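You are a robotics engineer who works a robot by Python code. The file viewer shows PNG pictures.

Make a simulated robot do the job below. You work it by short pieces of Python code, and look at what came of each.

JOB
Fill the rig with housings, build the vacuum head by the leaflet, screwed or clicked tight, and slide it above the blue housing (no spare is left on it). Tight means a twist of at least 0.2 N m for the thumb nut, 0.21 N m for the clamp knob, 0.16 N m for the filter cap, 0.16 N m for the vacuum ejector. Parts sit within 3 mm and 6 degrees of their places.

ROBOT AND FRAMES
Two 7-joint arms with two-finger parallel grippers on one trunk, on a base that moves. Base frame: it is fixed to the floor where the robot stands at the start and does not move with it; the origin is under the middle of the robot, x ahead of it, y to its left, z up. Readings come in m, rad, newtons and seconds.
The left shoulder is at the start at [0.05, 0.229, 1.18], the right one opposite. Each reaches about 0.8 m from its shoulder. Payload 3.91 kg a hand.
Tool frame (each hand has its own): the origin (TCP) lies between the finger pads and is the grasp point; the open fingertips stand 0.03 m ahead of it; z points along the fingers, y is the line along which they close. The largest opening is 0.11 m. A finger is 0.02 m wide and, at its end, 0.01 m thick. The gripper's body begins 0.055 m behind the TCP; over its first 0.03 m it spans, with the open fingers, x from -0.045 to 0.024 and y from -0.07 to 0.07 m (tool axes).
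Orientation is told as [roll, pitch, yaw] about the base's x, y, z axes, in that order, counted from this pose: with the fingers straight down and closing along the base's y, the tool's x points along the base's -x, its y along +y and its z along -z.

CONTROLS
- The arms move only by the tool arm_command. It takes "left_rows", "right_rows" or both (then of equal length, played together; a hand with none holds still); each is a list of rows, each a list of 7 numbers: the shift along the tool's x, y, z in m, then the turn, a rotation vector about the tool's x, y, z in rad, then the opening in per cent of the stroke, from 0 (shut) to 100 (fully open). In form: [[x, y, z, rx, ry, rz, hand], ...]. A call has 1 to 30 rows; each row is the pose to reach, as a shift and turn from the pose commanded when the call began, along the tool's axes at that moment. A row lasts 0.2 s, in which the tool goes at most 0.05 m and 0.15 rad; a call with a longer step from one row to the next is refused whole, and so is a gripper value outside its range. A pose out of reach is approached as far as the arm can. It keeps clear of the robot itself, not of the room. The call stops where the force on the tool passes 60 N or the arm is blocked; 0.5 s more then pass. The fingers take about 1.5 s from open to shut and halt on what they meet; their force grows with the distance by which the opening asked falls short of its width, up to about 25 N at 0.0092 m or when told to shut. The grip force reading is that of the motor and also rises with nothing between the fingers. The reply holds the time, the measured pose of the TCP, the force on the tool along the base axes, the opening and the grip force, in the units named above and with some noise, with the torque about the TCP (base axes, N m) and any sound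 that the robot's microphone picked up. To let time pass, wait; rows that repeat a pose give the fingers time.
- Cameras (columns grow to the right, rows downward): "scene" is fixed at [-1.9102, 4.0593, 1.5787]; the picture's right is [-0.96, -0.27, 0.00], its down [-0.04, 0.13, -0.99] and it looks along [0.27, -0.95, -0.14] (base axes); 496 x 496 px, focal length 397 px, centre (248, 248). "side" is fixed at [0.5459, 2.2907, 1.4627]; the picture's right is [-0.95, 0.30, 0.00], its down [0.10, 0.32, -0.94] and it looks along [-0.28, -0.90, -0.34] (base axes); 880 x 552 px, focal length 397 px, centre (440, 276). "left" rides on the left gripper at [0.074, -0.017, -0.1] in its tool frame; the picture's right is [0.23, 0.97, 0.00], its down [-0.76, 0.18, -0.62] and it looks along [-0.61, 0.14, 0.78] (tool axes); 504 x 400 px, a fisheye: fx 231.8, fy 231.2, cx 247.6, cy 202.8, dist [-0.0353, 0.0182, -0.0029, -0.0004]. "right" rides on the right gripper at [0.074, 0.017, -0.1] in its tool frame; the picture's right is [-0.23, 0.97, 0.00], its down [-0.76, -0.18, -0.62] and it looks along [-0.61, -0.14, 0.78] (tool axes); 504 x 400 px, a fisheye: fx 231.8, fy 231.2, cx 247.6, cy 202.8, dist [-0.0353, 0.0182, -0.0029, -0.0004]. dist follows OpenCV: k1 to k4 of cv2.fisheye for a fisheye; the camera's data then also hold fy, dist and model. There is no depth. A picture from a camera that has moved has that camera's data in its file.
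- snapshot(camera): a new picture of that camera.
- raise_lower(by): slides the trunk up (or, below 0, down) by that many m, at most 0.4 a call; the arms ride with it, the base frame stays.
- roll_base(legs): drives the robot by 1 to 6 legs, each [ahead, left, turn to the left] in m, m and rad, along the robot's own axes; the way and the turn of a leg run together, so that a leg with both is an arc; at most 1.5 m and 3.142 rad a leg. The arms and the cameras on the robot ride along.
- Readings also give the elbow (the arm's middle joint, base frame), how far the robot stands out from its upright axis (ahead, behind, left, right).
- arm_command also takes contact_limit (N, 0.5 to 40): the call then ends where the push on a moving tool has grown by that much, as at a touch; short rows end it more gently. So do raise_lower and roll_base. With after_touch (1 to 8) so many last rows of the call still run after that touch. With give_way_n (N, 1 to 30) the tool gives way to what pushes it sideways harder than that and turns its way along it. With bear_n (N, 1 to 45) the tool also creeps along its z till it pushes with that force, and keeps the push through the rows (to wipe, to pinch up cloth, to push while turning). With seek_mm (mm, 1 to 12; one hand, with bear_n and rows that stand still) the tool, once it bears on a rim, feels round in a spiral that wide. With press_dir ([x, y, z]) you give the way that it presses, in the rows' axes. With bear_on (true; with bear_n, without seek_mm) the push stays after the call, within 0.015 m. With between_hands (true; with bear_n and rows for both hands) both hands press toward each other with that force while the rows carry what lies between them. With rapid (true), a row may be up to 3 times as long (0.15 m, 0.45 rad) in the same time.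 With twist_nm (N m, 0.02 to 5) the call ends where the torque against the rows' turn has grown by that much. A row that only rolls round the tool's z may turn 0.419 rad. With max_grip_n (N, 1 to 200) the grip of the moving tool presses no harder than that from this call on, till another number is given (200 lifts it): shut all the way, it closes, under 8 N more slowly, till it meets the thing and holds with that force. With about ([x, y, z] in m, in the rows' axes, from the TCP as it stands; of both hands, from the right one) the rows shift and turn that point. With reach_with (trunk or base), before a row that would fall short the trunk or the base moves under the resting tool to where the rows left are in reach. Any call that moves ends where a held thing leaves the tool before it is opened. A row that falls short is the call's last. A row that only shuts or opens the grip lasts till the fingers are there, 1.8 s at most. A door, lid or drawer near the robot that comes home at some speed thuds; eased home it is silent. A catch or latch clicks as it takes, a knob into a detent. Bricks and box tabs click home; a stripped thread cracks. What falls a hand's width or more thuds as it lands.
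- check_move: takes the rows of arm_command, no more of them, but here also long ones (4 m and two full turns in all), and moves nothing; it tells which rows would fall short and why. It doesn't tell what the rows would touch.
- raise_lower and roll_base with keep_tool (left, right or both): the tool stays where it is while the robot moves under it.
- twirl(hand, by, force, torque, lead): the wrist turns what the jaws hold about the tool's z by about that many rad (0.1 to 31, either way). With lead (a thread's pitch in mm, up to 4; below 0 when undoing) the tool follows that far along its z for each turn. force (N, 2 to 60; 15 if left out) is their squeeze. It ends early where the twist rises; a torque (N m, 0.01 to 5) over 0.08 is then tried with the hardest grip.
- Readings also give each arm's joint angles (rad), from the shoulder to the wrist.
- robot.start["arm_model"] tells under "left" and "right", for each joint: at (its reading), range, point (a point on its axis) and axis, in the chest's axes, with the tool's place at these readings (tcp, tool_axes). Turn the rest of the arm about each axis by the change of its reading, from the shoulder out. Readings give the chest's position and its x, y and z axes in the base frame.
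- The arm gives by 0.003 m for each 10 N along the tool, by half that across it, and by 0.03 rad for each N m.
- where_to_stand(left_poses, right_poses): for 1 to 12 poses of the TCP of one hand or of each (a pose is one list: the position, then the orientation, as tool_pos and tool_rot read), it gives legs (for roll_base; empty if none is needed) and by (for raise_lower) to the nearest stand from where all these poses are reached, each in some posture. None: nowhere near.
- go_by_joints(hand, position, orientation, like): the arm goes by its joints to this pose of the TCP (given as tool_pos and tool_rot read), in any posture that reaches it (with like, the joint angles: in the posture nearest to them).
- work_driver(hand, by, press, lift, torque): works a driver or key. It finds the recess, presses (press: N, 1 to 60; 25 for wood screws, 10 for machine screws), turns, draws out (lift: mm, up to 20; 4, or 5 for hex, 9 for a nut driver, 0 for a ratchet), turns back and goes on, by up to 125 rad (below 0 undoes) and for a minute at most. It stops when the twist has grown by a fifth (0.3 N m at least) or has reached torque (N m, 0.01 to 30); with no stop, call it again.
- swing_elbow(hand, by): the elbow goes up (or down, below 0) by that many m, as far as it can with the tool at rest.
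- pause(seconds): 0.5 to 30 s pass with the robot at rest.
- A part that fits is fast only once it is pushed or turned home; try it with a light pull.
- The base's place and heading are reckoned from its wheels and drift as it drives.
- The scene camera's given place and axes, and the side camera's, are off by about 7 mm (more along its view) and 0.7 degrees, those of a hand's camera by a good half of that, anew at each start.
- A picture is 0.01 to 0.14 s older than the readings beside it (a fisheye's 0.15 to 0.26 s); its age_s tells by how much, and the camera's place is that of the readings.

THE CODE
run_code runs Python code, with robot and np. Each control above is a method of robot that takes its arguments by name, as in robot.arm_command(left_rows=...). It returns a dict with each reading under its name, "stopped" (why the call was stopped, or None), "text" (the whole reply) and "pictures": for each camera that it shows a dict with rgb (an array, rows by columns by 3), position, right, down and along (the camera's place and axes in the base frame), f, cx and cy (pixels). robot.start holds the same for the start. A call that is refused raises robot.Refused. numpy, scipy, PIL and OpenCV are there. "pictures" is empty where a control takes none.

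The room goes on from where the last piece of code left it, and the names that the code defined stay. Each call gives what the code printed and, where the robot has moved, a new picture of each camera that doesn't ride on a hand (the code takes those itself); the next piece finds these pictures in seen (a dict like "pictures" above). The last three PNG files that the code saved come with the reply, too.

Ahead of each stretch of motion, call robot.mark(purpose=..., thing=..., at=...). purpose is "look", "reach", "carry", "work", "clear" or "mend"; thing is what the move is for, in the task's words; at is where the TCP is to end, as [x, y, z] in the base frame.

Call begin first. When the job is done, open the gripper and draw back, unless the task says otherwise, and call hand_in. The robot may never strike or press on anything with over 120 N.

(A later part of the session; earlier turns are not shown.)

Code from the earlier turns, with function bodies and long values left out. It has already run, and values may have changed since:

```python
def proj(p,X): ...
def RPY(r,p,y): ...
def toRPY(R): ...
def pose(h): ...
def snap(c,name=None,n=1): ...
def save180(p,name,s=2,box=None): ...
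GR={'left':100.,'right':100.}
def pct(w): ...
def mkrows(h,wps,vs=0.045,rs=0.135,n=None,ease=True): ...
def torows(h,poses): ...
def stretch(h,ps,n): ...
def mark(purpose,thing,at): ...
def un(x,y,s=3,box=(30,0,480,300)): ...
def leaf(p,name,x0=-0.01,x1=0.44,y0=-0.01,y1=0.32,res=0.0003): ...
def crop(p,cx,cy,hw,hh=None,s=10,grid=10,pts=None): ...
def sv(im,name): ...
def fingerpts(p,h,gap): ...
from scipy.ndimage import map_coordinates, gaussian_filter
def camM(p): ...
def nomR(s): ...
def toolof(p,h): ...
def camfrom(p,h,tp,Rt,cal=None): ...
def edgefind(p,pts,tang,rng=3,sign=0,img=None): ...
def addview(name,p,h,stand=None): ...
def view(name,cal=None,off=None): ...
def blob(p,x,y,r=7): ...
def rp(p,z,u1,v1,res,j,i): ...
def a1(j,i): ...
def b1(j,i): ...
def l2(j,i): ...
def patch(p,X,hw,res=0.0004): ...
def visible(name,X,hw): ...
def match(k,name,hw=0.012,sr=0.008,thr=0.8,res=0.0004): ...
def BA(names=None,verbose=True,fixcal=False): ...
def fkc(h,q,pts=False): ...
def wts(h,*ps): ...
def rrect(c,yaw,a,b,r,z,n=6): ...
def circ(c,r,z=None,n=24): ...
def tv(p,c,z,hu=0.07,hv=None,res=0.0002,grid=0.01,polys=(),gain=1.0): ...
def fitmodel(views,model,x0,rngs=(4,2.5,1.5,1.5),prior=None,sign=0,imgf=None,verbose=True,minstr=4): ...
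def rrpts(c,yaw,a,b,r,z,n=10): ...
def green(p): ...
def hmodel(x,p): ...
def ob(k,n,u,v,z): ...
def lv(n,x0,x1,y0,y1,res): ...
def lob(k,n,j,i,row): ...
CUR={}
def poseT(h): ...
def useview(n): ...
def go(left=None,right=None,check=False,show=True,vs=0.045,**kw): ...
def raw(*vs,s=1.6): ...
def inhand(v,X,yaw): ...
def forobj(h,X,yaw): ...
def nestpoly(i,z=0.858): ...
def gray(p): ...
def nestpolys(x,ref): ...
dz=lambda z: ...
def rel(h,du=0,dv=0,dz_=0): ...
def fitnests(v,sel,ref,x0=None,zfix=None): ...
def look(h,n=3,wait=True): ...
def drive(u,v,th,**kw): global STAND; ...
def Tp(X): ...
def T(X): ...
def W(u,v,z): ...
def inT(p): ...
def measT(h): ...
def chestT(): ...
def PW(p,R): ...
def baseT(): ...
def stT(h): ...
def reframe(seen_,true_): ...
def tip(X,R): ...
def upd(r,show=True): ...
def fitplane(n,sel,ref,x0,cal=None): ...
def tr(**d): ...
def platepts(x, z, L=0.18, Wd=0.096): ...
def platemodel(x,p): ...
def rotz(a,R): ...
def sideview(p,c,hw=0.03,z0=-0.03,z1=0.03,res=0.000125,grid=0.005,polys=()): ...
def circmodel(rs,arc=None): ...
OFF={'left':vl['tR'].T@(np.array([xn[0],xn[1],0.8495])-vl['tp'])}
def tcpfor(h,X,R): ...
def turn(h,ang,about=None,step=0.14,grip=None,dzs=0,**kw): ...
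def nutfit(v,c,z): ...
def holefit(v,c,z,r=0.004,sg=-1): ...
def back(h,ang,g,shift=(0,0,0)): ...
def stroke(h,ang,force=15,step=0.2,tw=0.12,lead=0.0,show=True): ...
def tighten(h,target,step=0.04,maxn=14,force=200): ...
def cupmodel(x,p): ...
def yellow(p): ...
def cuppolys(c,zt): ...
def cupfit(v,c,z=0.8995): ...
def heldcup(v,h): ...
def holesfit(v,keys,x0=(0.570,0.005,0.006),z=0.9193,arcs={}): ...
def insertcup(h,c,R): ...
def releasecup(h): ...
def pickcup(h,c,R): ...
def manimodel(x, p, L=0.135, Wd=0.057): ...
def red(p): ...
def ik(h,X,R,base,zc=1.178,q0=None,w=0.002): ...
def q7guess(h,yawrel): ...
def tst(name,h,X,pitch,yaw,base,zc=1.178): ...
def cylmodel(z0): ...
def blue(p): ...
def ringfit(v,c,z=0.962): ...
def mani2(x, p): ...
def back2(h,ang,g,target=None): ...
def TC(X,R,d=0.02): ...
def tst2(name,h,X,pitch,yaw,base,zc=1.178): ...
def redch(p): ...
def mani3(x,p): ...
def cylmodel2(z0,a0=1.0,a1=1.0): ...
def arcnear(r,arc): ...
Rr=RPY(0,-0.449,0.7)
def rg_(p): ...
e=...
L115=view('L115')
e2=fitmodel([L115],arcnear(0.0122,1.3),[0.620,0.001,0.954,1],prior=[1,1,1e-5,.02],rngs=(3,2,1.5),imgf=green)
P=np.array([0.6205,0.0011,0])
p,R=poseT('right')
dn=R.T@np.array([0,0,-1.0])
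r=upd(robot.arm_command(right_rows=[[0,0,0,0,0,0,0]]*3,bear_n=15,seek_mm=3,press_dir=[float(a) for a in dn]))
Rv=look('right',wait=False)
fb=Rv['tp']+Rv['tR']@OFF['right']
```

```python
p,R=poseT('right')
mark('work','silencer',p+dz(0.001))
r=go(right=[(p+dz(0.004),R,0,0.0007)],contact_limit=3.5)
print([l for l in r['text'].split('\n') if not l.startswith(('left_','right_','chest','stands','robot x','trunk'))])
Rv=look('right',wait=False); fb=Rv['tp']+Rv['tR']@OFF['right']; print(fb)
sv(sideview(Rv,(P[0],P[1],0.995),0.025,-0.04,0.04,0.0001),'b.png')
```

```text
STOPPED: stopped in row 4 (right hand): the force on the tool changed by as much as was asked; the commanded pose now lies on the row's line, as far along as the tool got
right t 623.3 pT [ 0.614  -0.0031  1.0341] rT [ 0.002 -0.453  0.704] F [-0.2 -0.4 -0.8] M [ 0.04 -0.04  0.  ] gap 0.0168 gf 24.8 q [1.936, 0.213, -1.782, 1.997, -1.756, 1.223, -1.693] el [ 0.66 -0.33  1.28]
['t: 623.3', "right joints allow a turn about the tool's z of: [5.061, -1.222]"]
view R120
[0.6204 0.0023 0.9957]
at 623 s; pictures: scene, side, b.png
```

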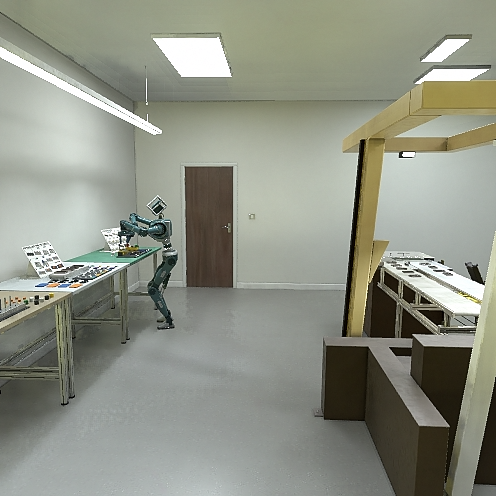

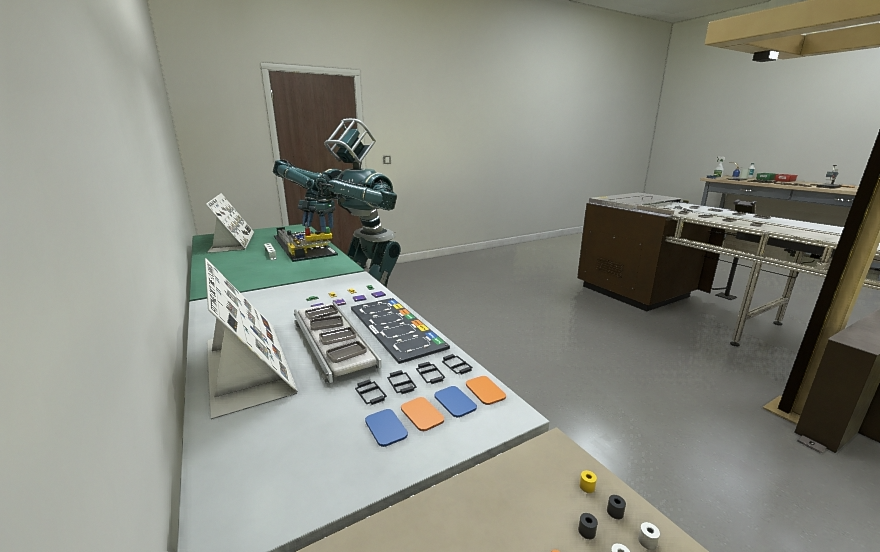

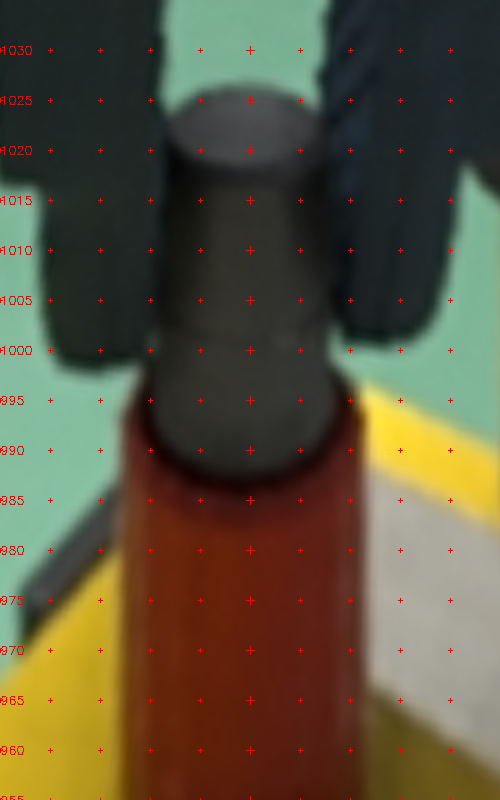

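```python
mark('clear','silencer',(0.614,-0.003,1.068))
upd(robot.arm_command(right_rows=[[0,0,0,0,0,0,pct(0.031)]])); GR['right']=pct(0.031); CUR.pop('right',None)
p,R=measT('right')
H=np.array([0.715,0.005,1.042]); Rh=RPY(0,0,0.0)
wr=[(p+dz(0.034),R,None,0.018),(np.array([0.67,0.0,1.068]),RPY(0,-0.2,0.3),34),(H,Rh,38,0.03)]
r=go(right=wr+[(H-dz(0.044),Rh,38),(np.array([0.716,-0.346,0.998]),Rh,38)],check=True)
if 'every row' in r['text']:
    mark('reach','carriage handle',H-dz(0.044))
    go(right=wr)
    Rv=look('right')
    sv(raw(Rv),'a.png')
    sv(tv(Rv,(0.65,-0.18),0.865,0.12,0.36,res=0.0005,grid=0.02),'b.png')
    sv(tv(Rv,(0.70,0.005),0.993,0.05,0.05,res=0.00015,grid=0.01),'c.png')
```

```text
18 rows: every row is in reach
right t 626.2 pT [0.716  0.0051 1.0425] rT [-0.003  0.001 -0.004] F [-0.4 -0.1 -0.6] M [-0.03 -0.01  0.01] gap 0.0421 gf 0.0 q [1.824, 0.091, -1.738, 1.269, -1.286, 1.515, -1.686] el [ 0.66 -0.29  1.24]
view R121
at 627 s; pictures: scene, side, a.png, b.png, c.png
```

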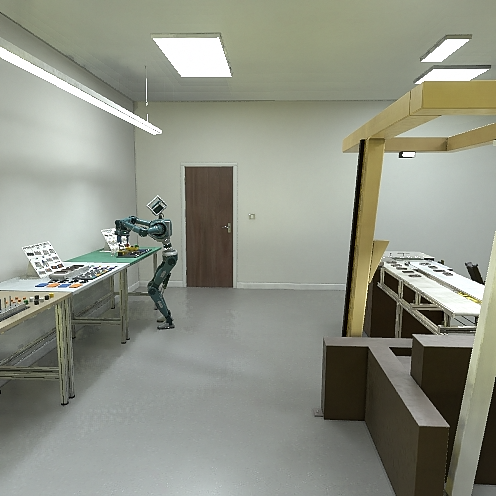

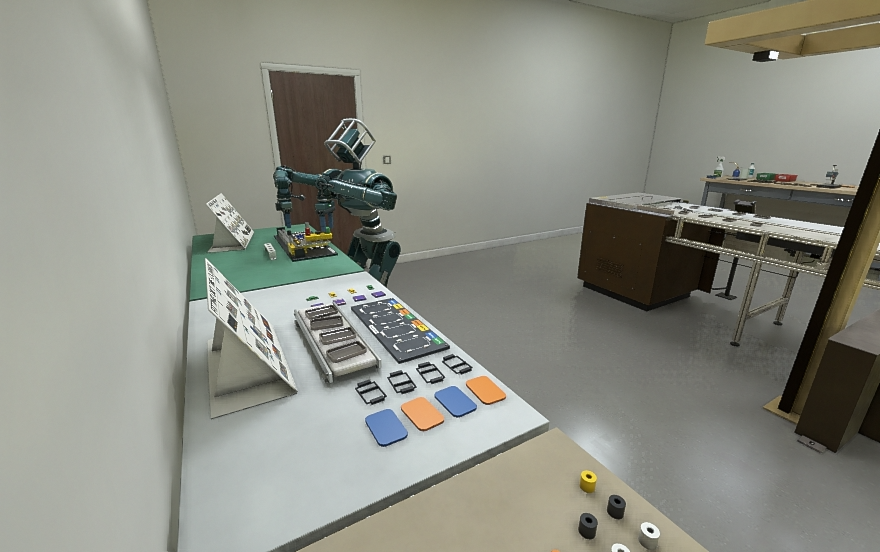

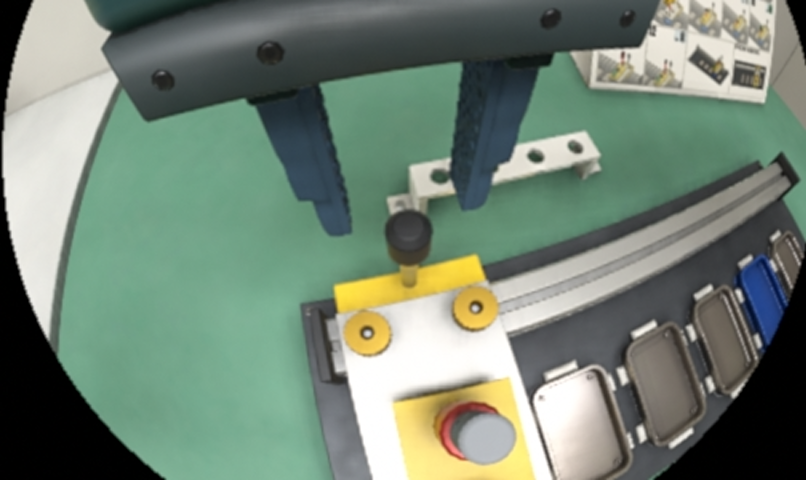

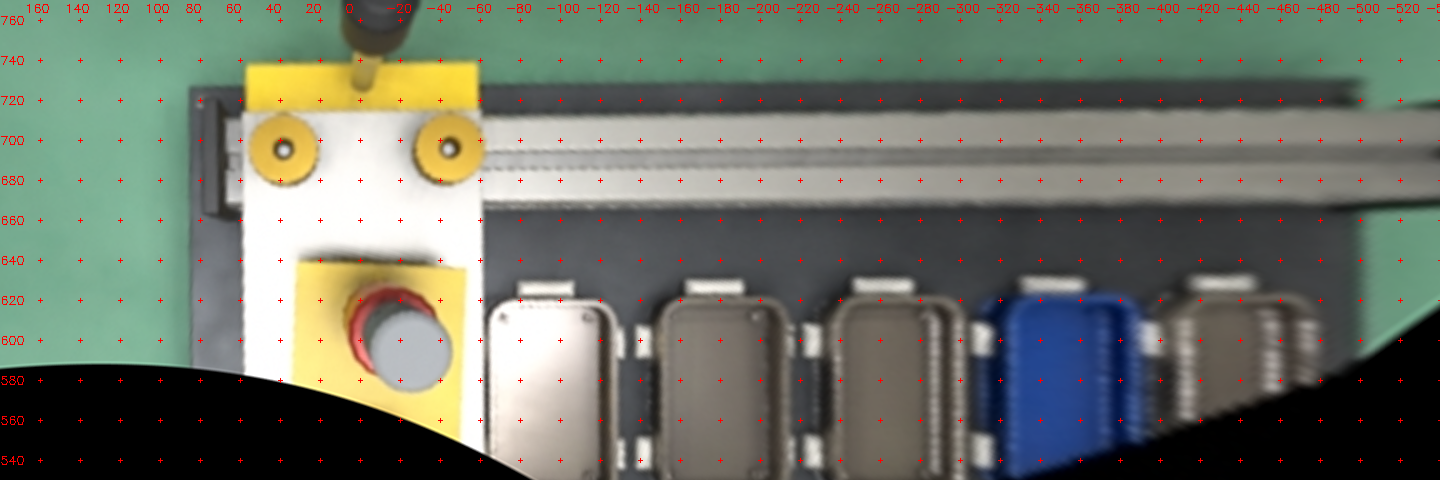

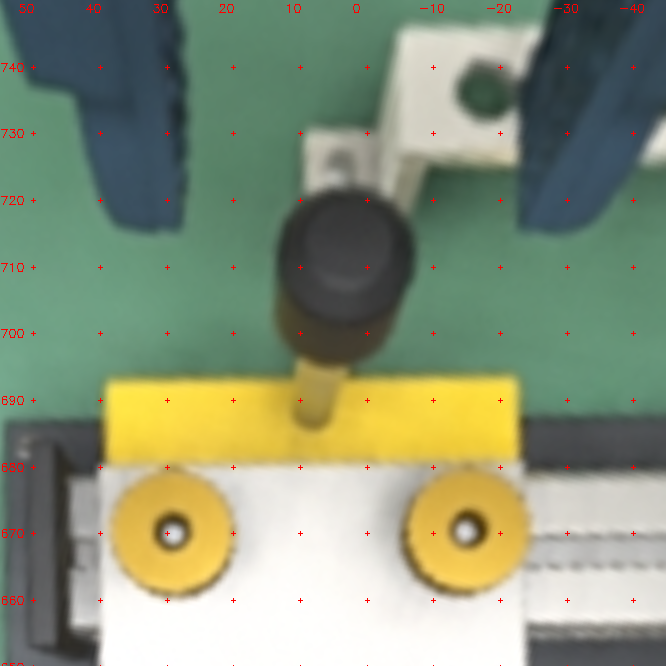

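```python
R121=Rv
n1=fitmodel([Rv],circmodel([0.0125]),[0.6825,0.033,0.934,1],prior=[1,1,1e-5,.05],imgf=blue,rngs=(4,2,1.5))
n2=fitmodel([Rv],circmodel([0.0125]),[0.683,-0.029,0.934,1],prior=[1,1,1e-5,.05],imgf=blue,rngs=(4,2,1.5))
X=np.array([0.7135,0.003,0.998])
go(right=[(X+dz(0.02),Rh,36,0.022),(X,Rh,32,0.011)],show=False)
go(right=[(None,None,0)],max_grip_n=20)
Rv=look('right',wait=False); Rh0=Rv; print(Rv['tp'])
DIR=np.array([0.008,-1,0]); p0=poseT('right')[0].copy(); m0=measT('right')[0].copy()
mark('work','vacuum head carriage',p0+0.3495*DIR)
r=go(right=[(p0+0.02*DIR,poseT('right')[1],0,0.004)],contact_limit=18)
print([l for l in r['text'].split('\n') if not l.startswith(('left_','right_','chest','stands','robot x','trunk'))])
Rv=look('right',wait=False)
sv(raw(Rh0,Rv),'a.png')
```

```text
fit [0.6813 0.0332 0.934  1.0707] med res 0.13 40
fit [ 0.682  -0.0282  0.934   1.0979] med res 0.32 40
right t 629.0 pT [0.7134 0.0035 0.9968] rT [ 0.003  0.002 -0.001] F [-0.2  0.1  0. ] M [ 0.    0.02 -0.02] gap 0.0219 gf 19.9 q [1.752, 0.105, -1.778, 1.311, -1.346, 1.435, -1.665] el [ 0.67 -0.29  1.22]
view R122
[0.713  0.0021 0.996 ]
right t 630.7 pT [ 0.714  -0.0153  0.9964] rT [ 0.003  0.002 -0.001] F [-0.9  1.4  0.6] M [ 0.05 -0.06 -0.03] gap 0.0219 gf 19.8 q [1.775, 0.168, -1.805, 1.393, -1.335, 1.41, -1.655] el [ 0.67 -0.31  1.23]
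['t: 630.7', "right joints allow a turn about the tool's z of: [5.061, -1.222]"]
view R123
at 631 s; pictures: scene, side, a.png
```

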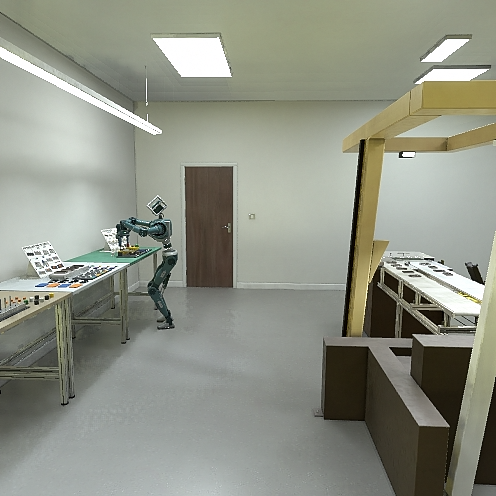

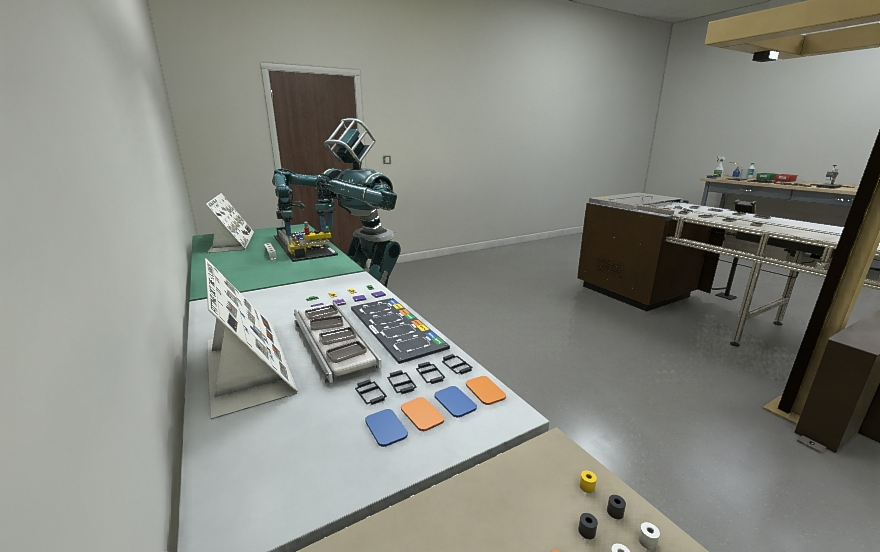

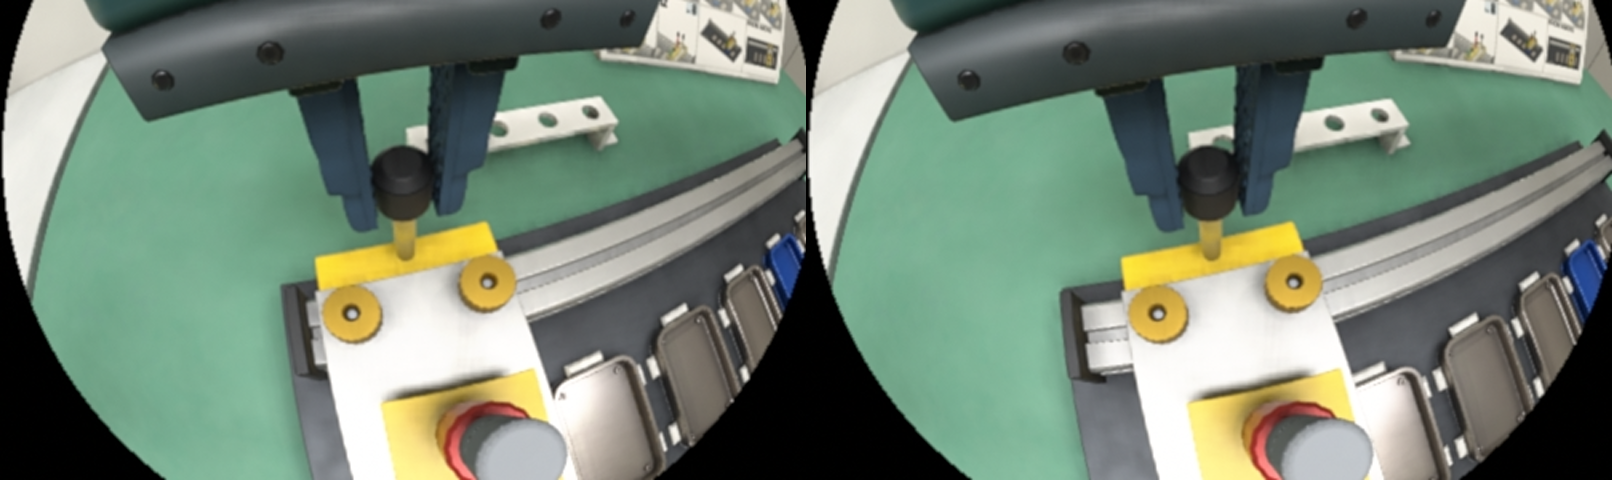

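```python
R=Rh0['tR']; pc=poseT('right')[0]; moved=(m0-measT('right')[0])[1]; print(pc-p0,moved)
rest=0.3495-0.0195
r=go(right=[(pc+0.01*DIR,None,0,0.01),(pc+(rest-0.015)*DIR,None,0,0.018),(pc+rest*DIR,None,0,0.005)])
print([l for l in r['text'].split('\n') if not l.startswith(('left_','right_','chest','stands','robot x','trunk'))])
Rv=look('right'); print(Rv['tp']-p0,measT('right')[0]-m0)
sv(raw(Rv),'a.png')
sv(tv(Rv,(0.66,-0.33),0.866,0.09,0.22,res=0.00033,grid=0.01),'b.png')
```

```text
[-0.0006 -0.0179  0.0004] 0.018812532034700197
heard: click, click, click, click
right t 635.6 pT [ 0.7158 -0.3462  0.9972] rT [0.004 0.    0.001] F [-0.9  1.5 -2.8] M [-0.08 -0.02  0.03] gap 0.0219 gf 19.5 q [1.911, 1.225, -1.908, 2.065, -1.477, 1.501, -2.023] el [ 0.57 -0.61  1.2 ]
['t: 635.6', "right joints allow a turn about the tool's z of: [5.061, -0.873]", 'heard: click, click, click, click']
view R124
[ 0.0038 -0.3484  0.0015] [ 0.0023 -0.3498  0.0004]
at 636 s; pictures: scene, side, a.png, b.png
```

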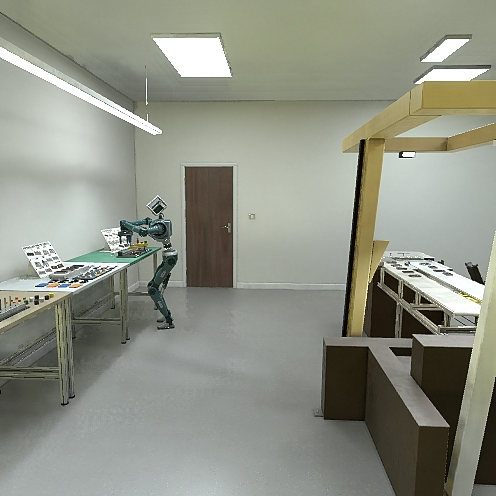

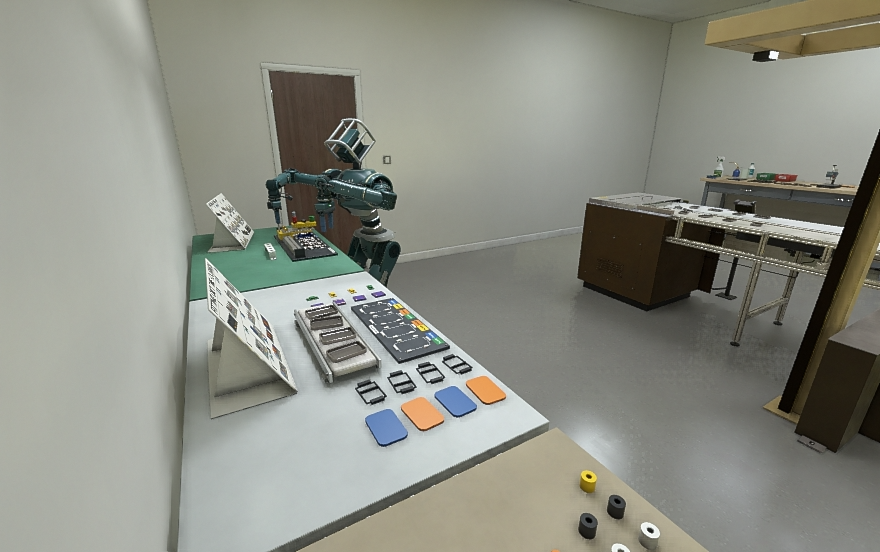

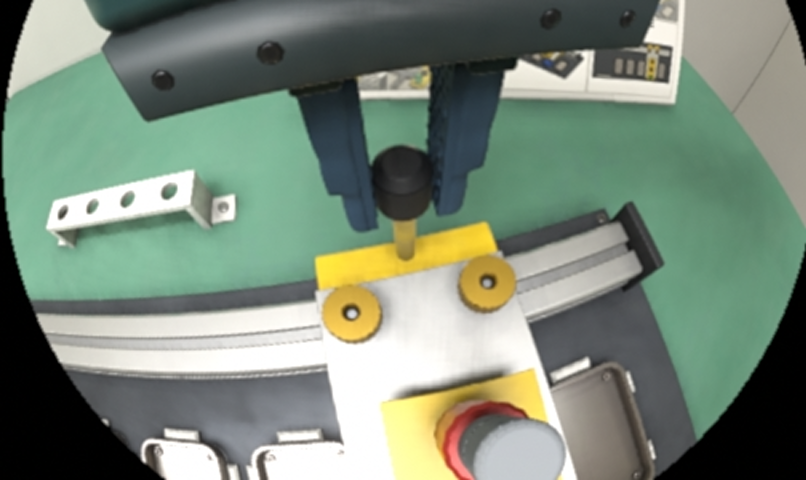

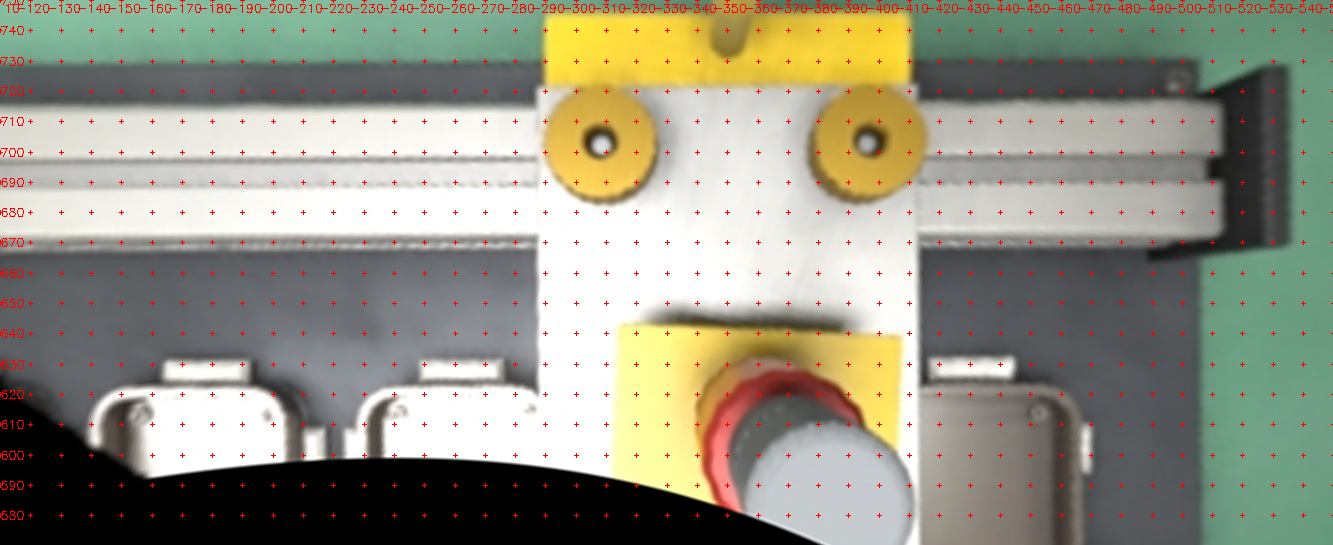

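```python
R124=Rv
a=fitmodel([Rv],circmodel([0.0133]),[0.684,-0.3145,0.934,1],prior=[1,1,1e-5,.03],imgf=blue,rngs=(4,2,1.5))
b=fitmodel([Rv],circmodel([0.0133]),[0.684,-0.376,0.934,1],prior=[1,1,1e-5,.03],imgf=blue,rngs=(4,2,1.5))
print('carriage centre v',(a[1]+b[1])/2,'yaw',np.arctan2(b[0]-a[0],a[1]-b[1]))
def blockc(v,u,v0,z=0.866):
    vs=np.arange(v0-0.02,v0+0.02,0.0002); X=np.c_[0*vs+u,vs,0*vs+z]; uv=proj(v,X)
    g=map_coordinates(gray(v),[uv[:,1],uv[:,0]],order=1); k=vs[g>(g.max()+g.min())/2]; return k.min(),k.max()
print(blockc(Rv,0.628,-0.262),blockc(Rv,0.629,-0.436))
# manifold on the plate, from the left hand's view over the head
L113=view('L113')
n1=fitmodel([L113],circmodel([0.0133]),[0.681,0.033,0.934,1],prior=[1,1,1e-5,.03],imgf=blue,rngs=(4,2,1.5))
sv(tv(L113,(0.6,0.003),0.954,0.12,0.08,res=0.00025,grid=0.01),'a.png')
sv(tv(L113,(0.6,0.003),0.919,0.12,0.08,res=0.00025,grid=0.01),'b.png')
```

```text
fit [ 0.6848 -0.3158  0.934   1.0233] med res 0.31 40
fit [ 0.685  -0.3772  0.934   1.0429] med res 0.48 40
carriage centre v -0.34649229440392926 yaw 0.002315916794354582
(np.float64(-0.2748000000000008), np.float64(-0.2486000000000037)) (np.float64(-0.4444000000000013), np.float64(-0.4172000000000043))
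fit [0.6836 0.0337 0.934  0.8208] med res 0.89 40
at 636 s; pictures: a.png, b.png
```

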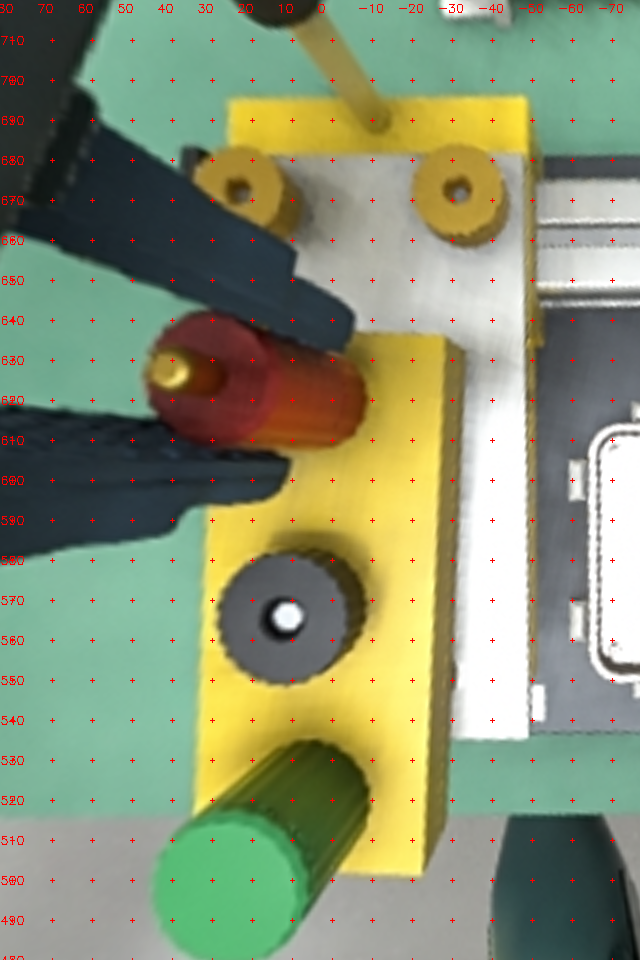

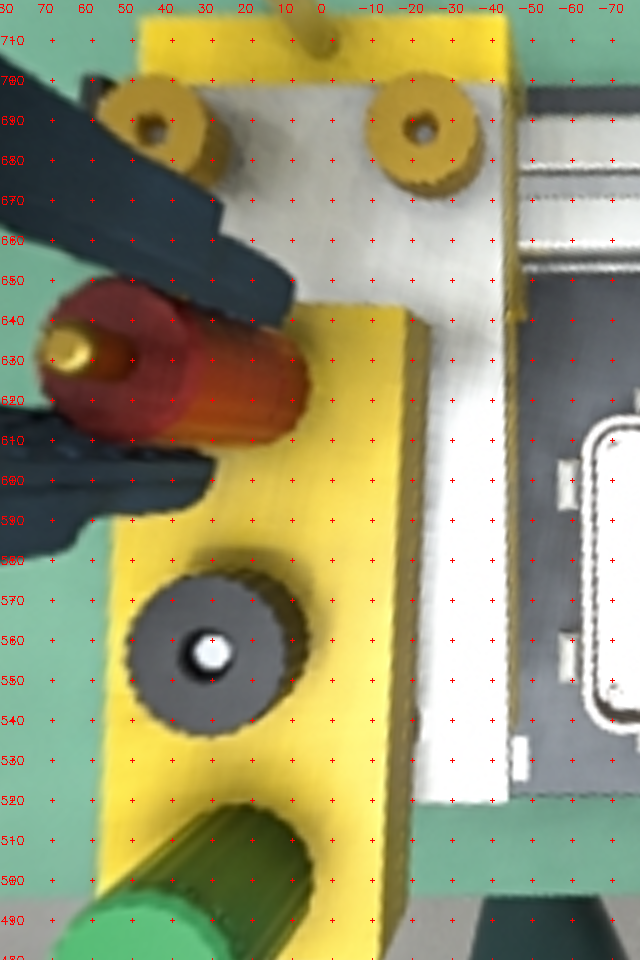

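```python
E=np.array([0.64,-0.56,1.10])
mark('clear','carriage handle',E)
upd(robot.arm_command(right_rows=[[0,0,0,0,0,0,pct(0.04)]])); GR['right']=pct(0.04); CUR.pop('right',None)
p,R=measT('right')
wr=[(p+dz(0.045),R,None,0.023),(np.array([0.71,-0.41,1.085]),RPY(0,0,0.15),60),(E,RPY(0,-0.15,0.65),85)]
r=go(right=wr,check=True)
if 'every row' in r['text']:
    r=go(right=wr); print([l for l in r['text'].split('\n') if 'heard' in l])
    Rv=look('right'); L=look('left',wait=False)
    sv(raw(L,Rv),'a.png')
    sv(tv(Rv,(0.61,-0.3),0.866,0.15,0.24,res=0.0004,grid=0),'b.png')
    d=inT(snap('side',None,4)); sv(crop(d,290,240,60,35,s=11,grid=0),'c.png')
```

```text
8 rows: right hand would fall short: row 8 (row 8: joint 6, 7 at its end (1 is at the shoulder); short by 0.042 m and 0.14 rad; another posture of the arm reaches the last pose; with reach_with the robot looks for a place from which the rows are in reach)
at 637 s; pictures: scene, side
```

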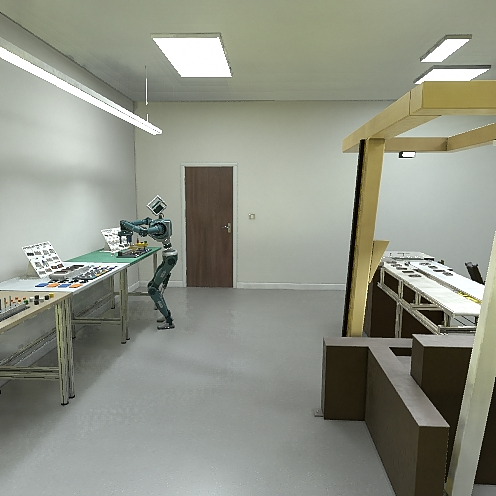

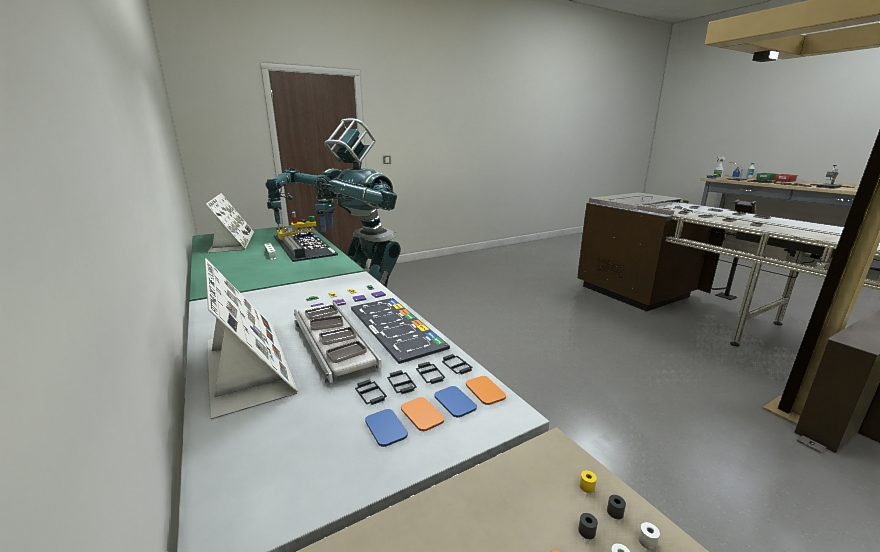

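```python
E=np.array([0.63,-0.19,1.11]); p,R=measT('right')
wr=[(p+dz(0.045),R,None,0.023),(np.array([0.705,-0.31,1.09]),RPY(0,0,-0.12),60),(E,RPY(0,0,-0.6),85)]
r=go(right=wr,check=True)
if 'every row' in r['text']:
    mark('clear','carriage handle',E)
    r=go(right=wr); print([l for l in r['text'].split('\n') if 'heard' in l])
    Rv=look('right'); L=look('left',wait=False)
    sv(raw(L,Rv),'a.png')
    sv(tv(Rv,(0.61,-0.22),0.866,0.15,0.32,res=0.00045,grid=0),'b.png')
    d=inT(snap('side',None,4)); sv(crop(d,290,240,60,35,s=11,grid=0),'c.png')
```

```text
8 rows: every row is in reach
right t 638.7 pT [ 0.6279 -0.1897  1.1083] rT [-0.002 -0.006 -0.601] F [ 0.5 -0.5  0.3] M [-0.02 -0.01 -0.01] gap 0.0941 gf 0.0 q [2.157, 0.716, -1.773, 2.087, -1.1, 1.532, -0.92] el [ 0.63 -0.49  1.3 ]
[]
view R125
view L126
at 639 s; pictures: scene, side, a.png, b.png, c.png
```

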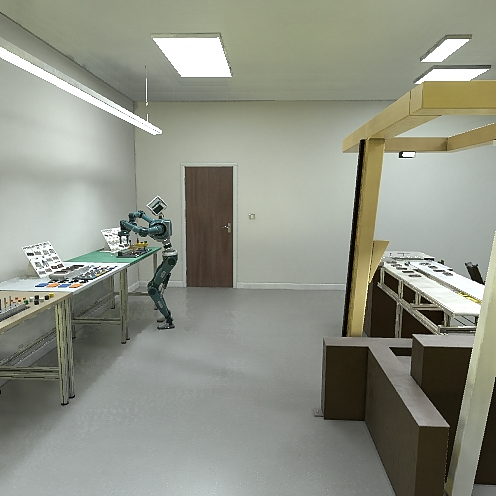

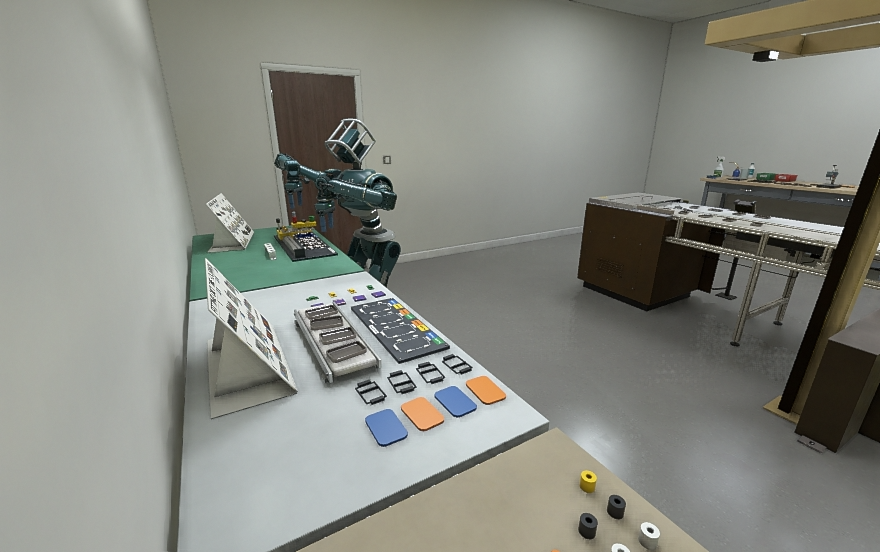

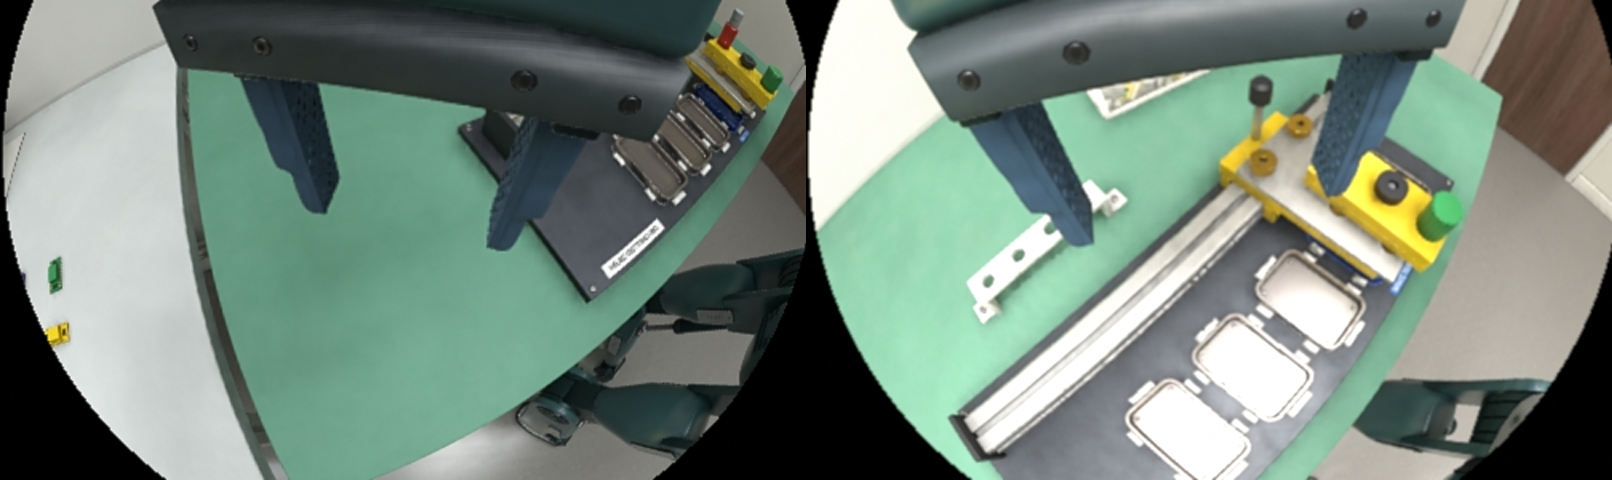

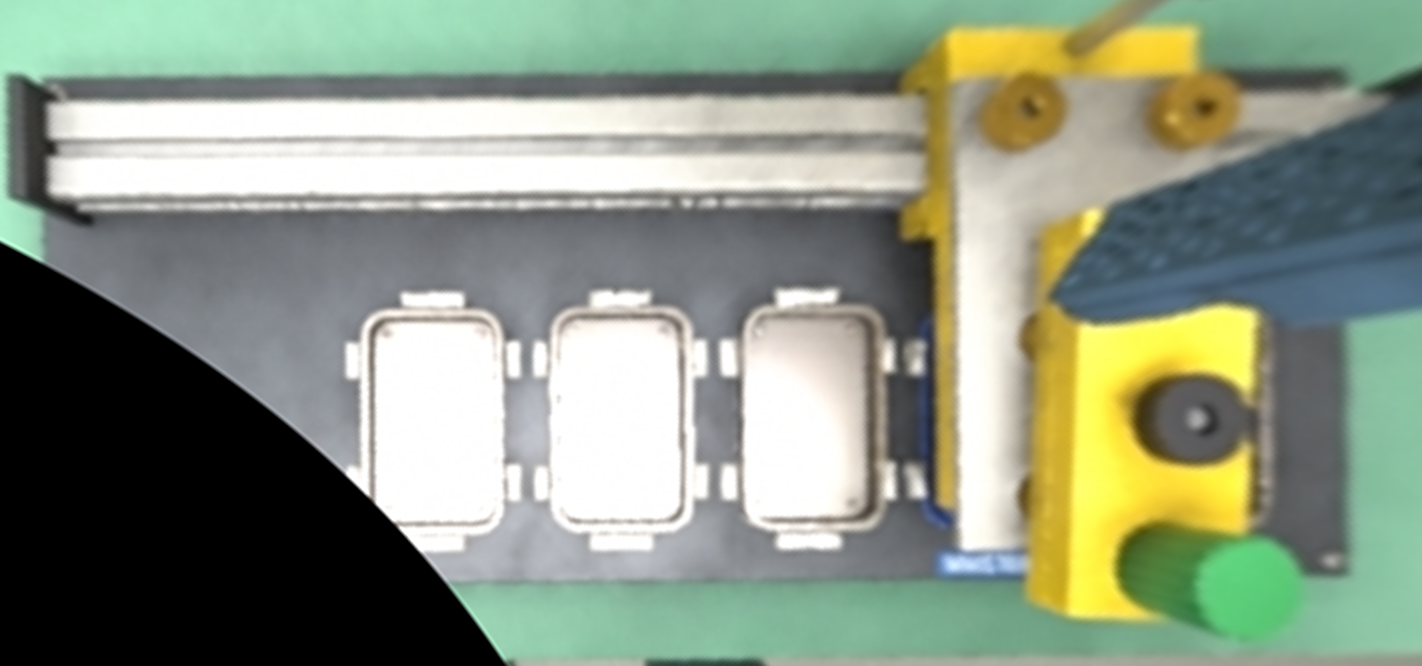

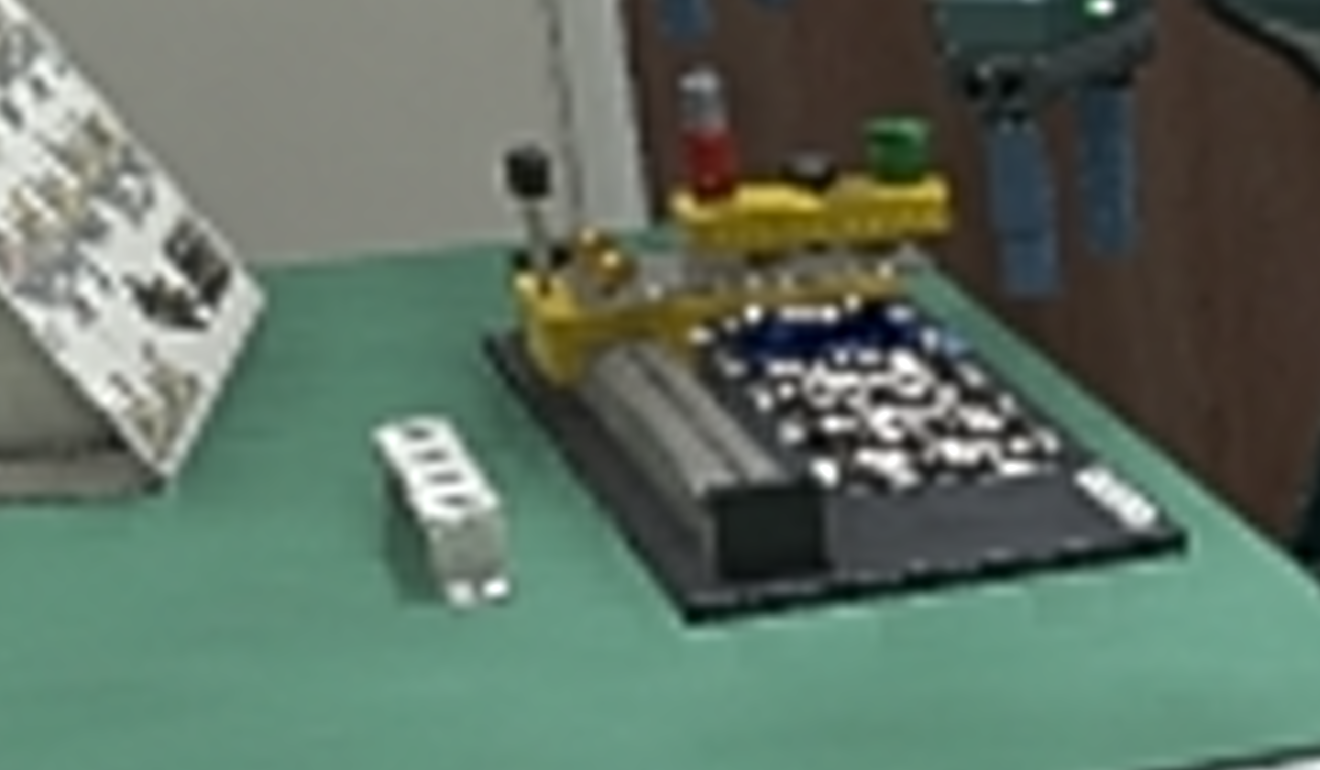

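```python
a=fitmodel([Rv],circmodel([0.0042]),[0.684,-0.3155,0.934,1],prior=[1,1,1e-5,.03],imgf=redch,rngs=(2,1.5),sign=1)
b=fitmodel([Rv],circmodel([0.0042]),[0.684,-0.377,0.934,1],prior=[1,1,1e-5,.03],imgf=redch,rngs=(2,1.5),sign=1)
c=[np.mean(blockc(Rv,0.6265,v0)) for v0 in(-0.094,-0.179,-0.263)]
print('carriage',(a[1]+b[1])/2,'nests',c,'blue nest',c[2]+(c[2]-c[0])/2)
sv(tv(Rv,(0.68,-0.346),0.934,0.04,0.06,res=0.00015,polys=[circ(a,0.0133),circ(b,0.0133)]),'a.png')
```

```text
fit [ 0.6841 -0.3178  0.934   0.6906] med res 0.31 40
fit [ 0.6846 -0.381   0.934   0.744 ] med res 0.15 40
carriage -0.3494136704096589 nests [np.float64(-0.09439999999999944), np.float64(-0.1789999999999994), np.float64(-0.26270000000000227)] blue nest -0.34685000000000366
at 639 s; pictures: a.png
```

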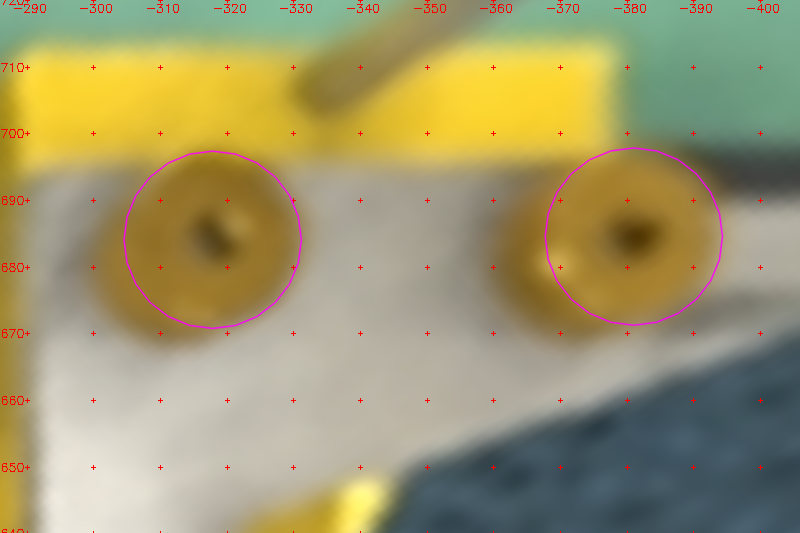

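Request:
hand_in()

```text
Handed in.
```

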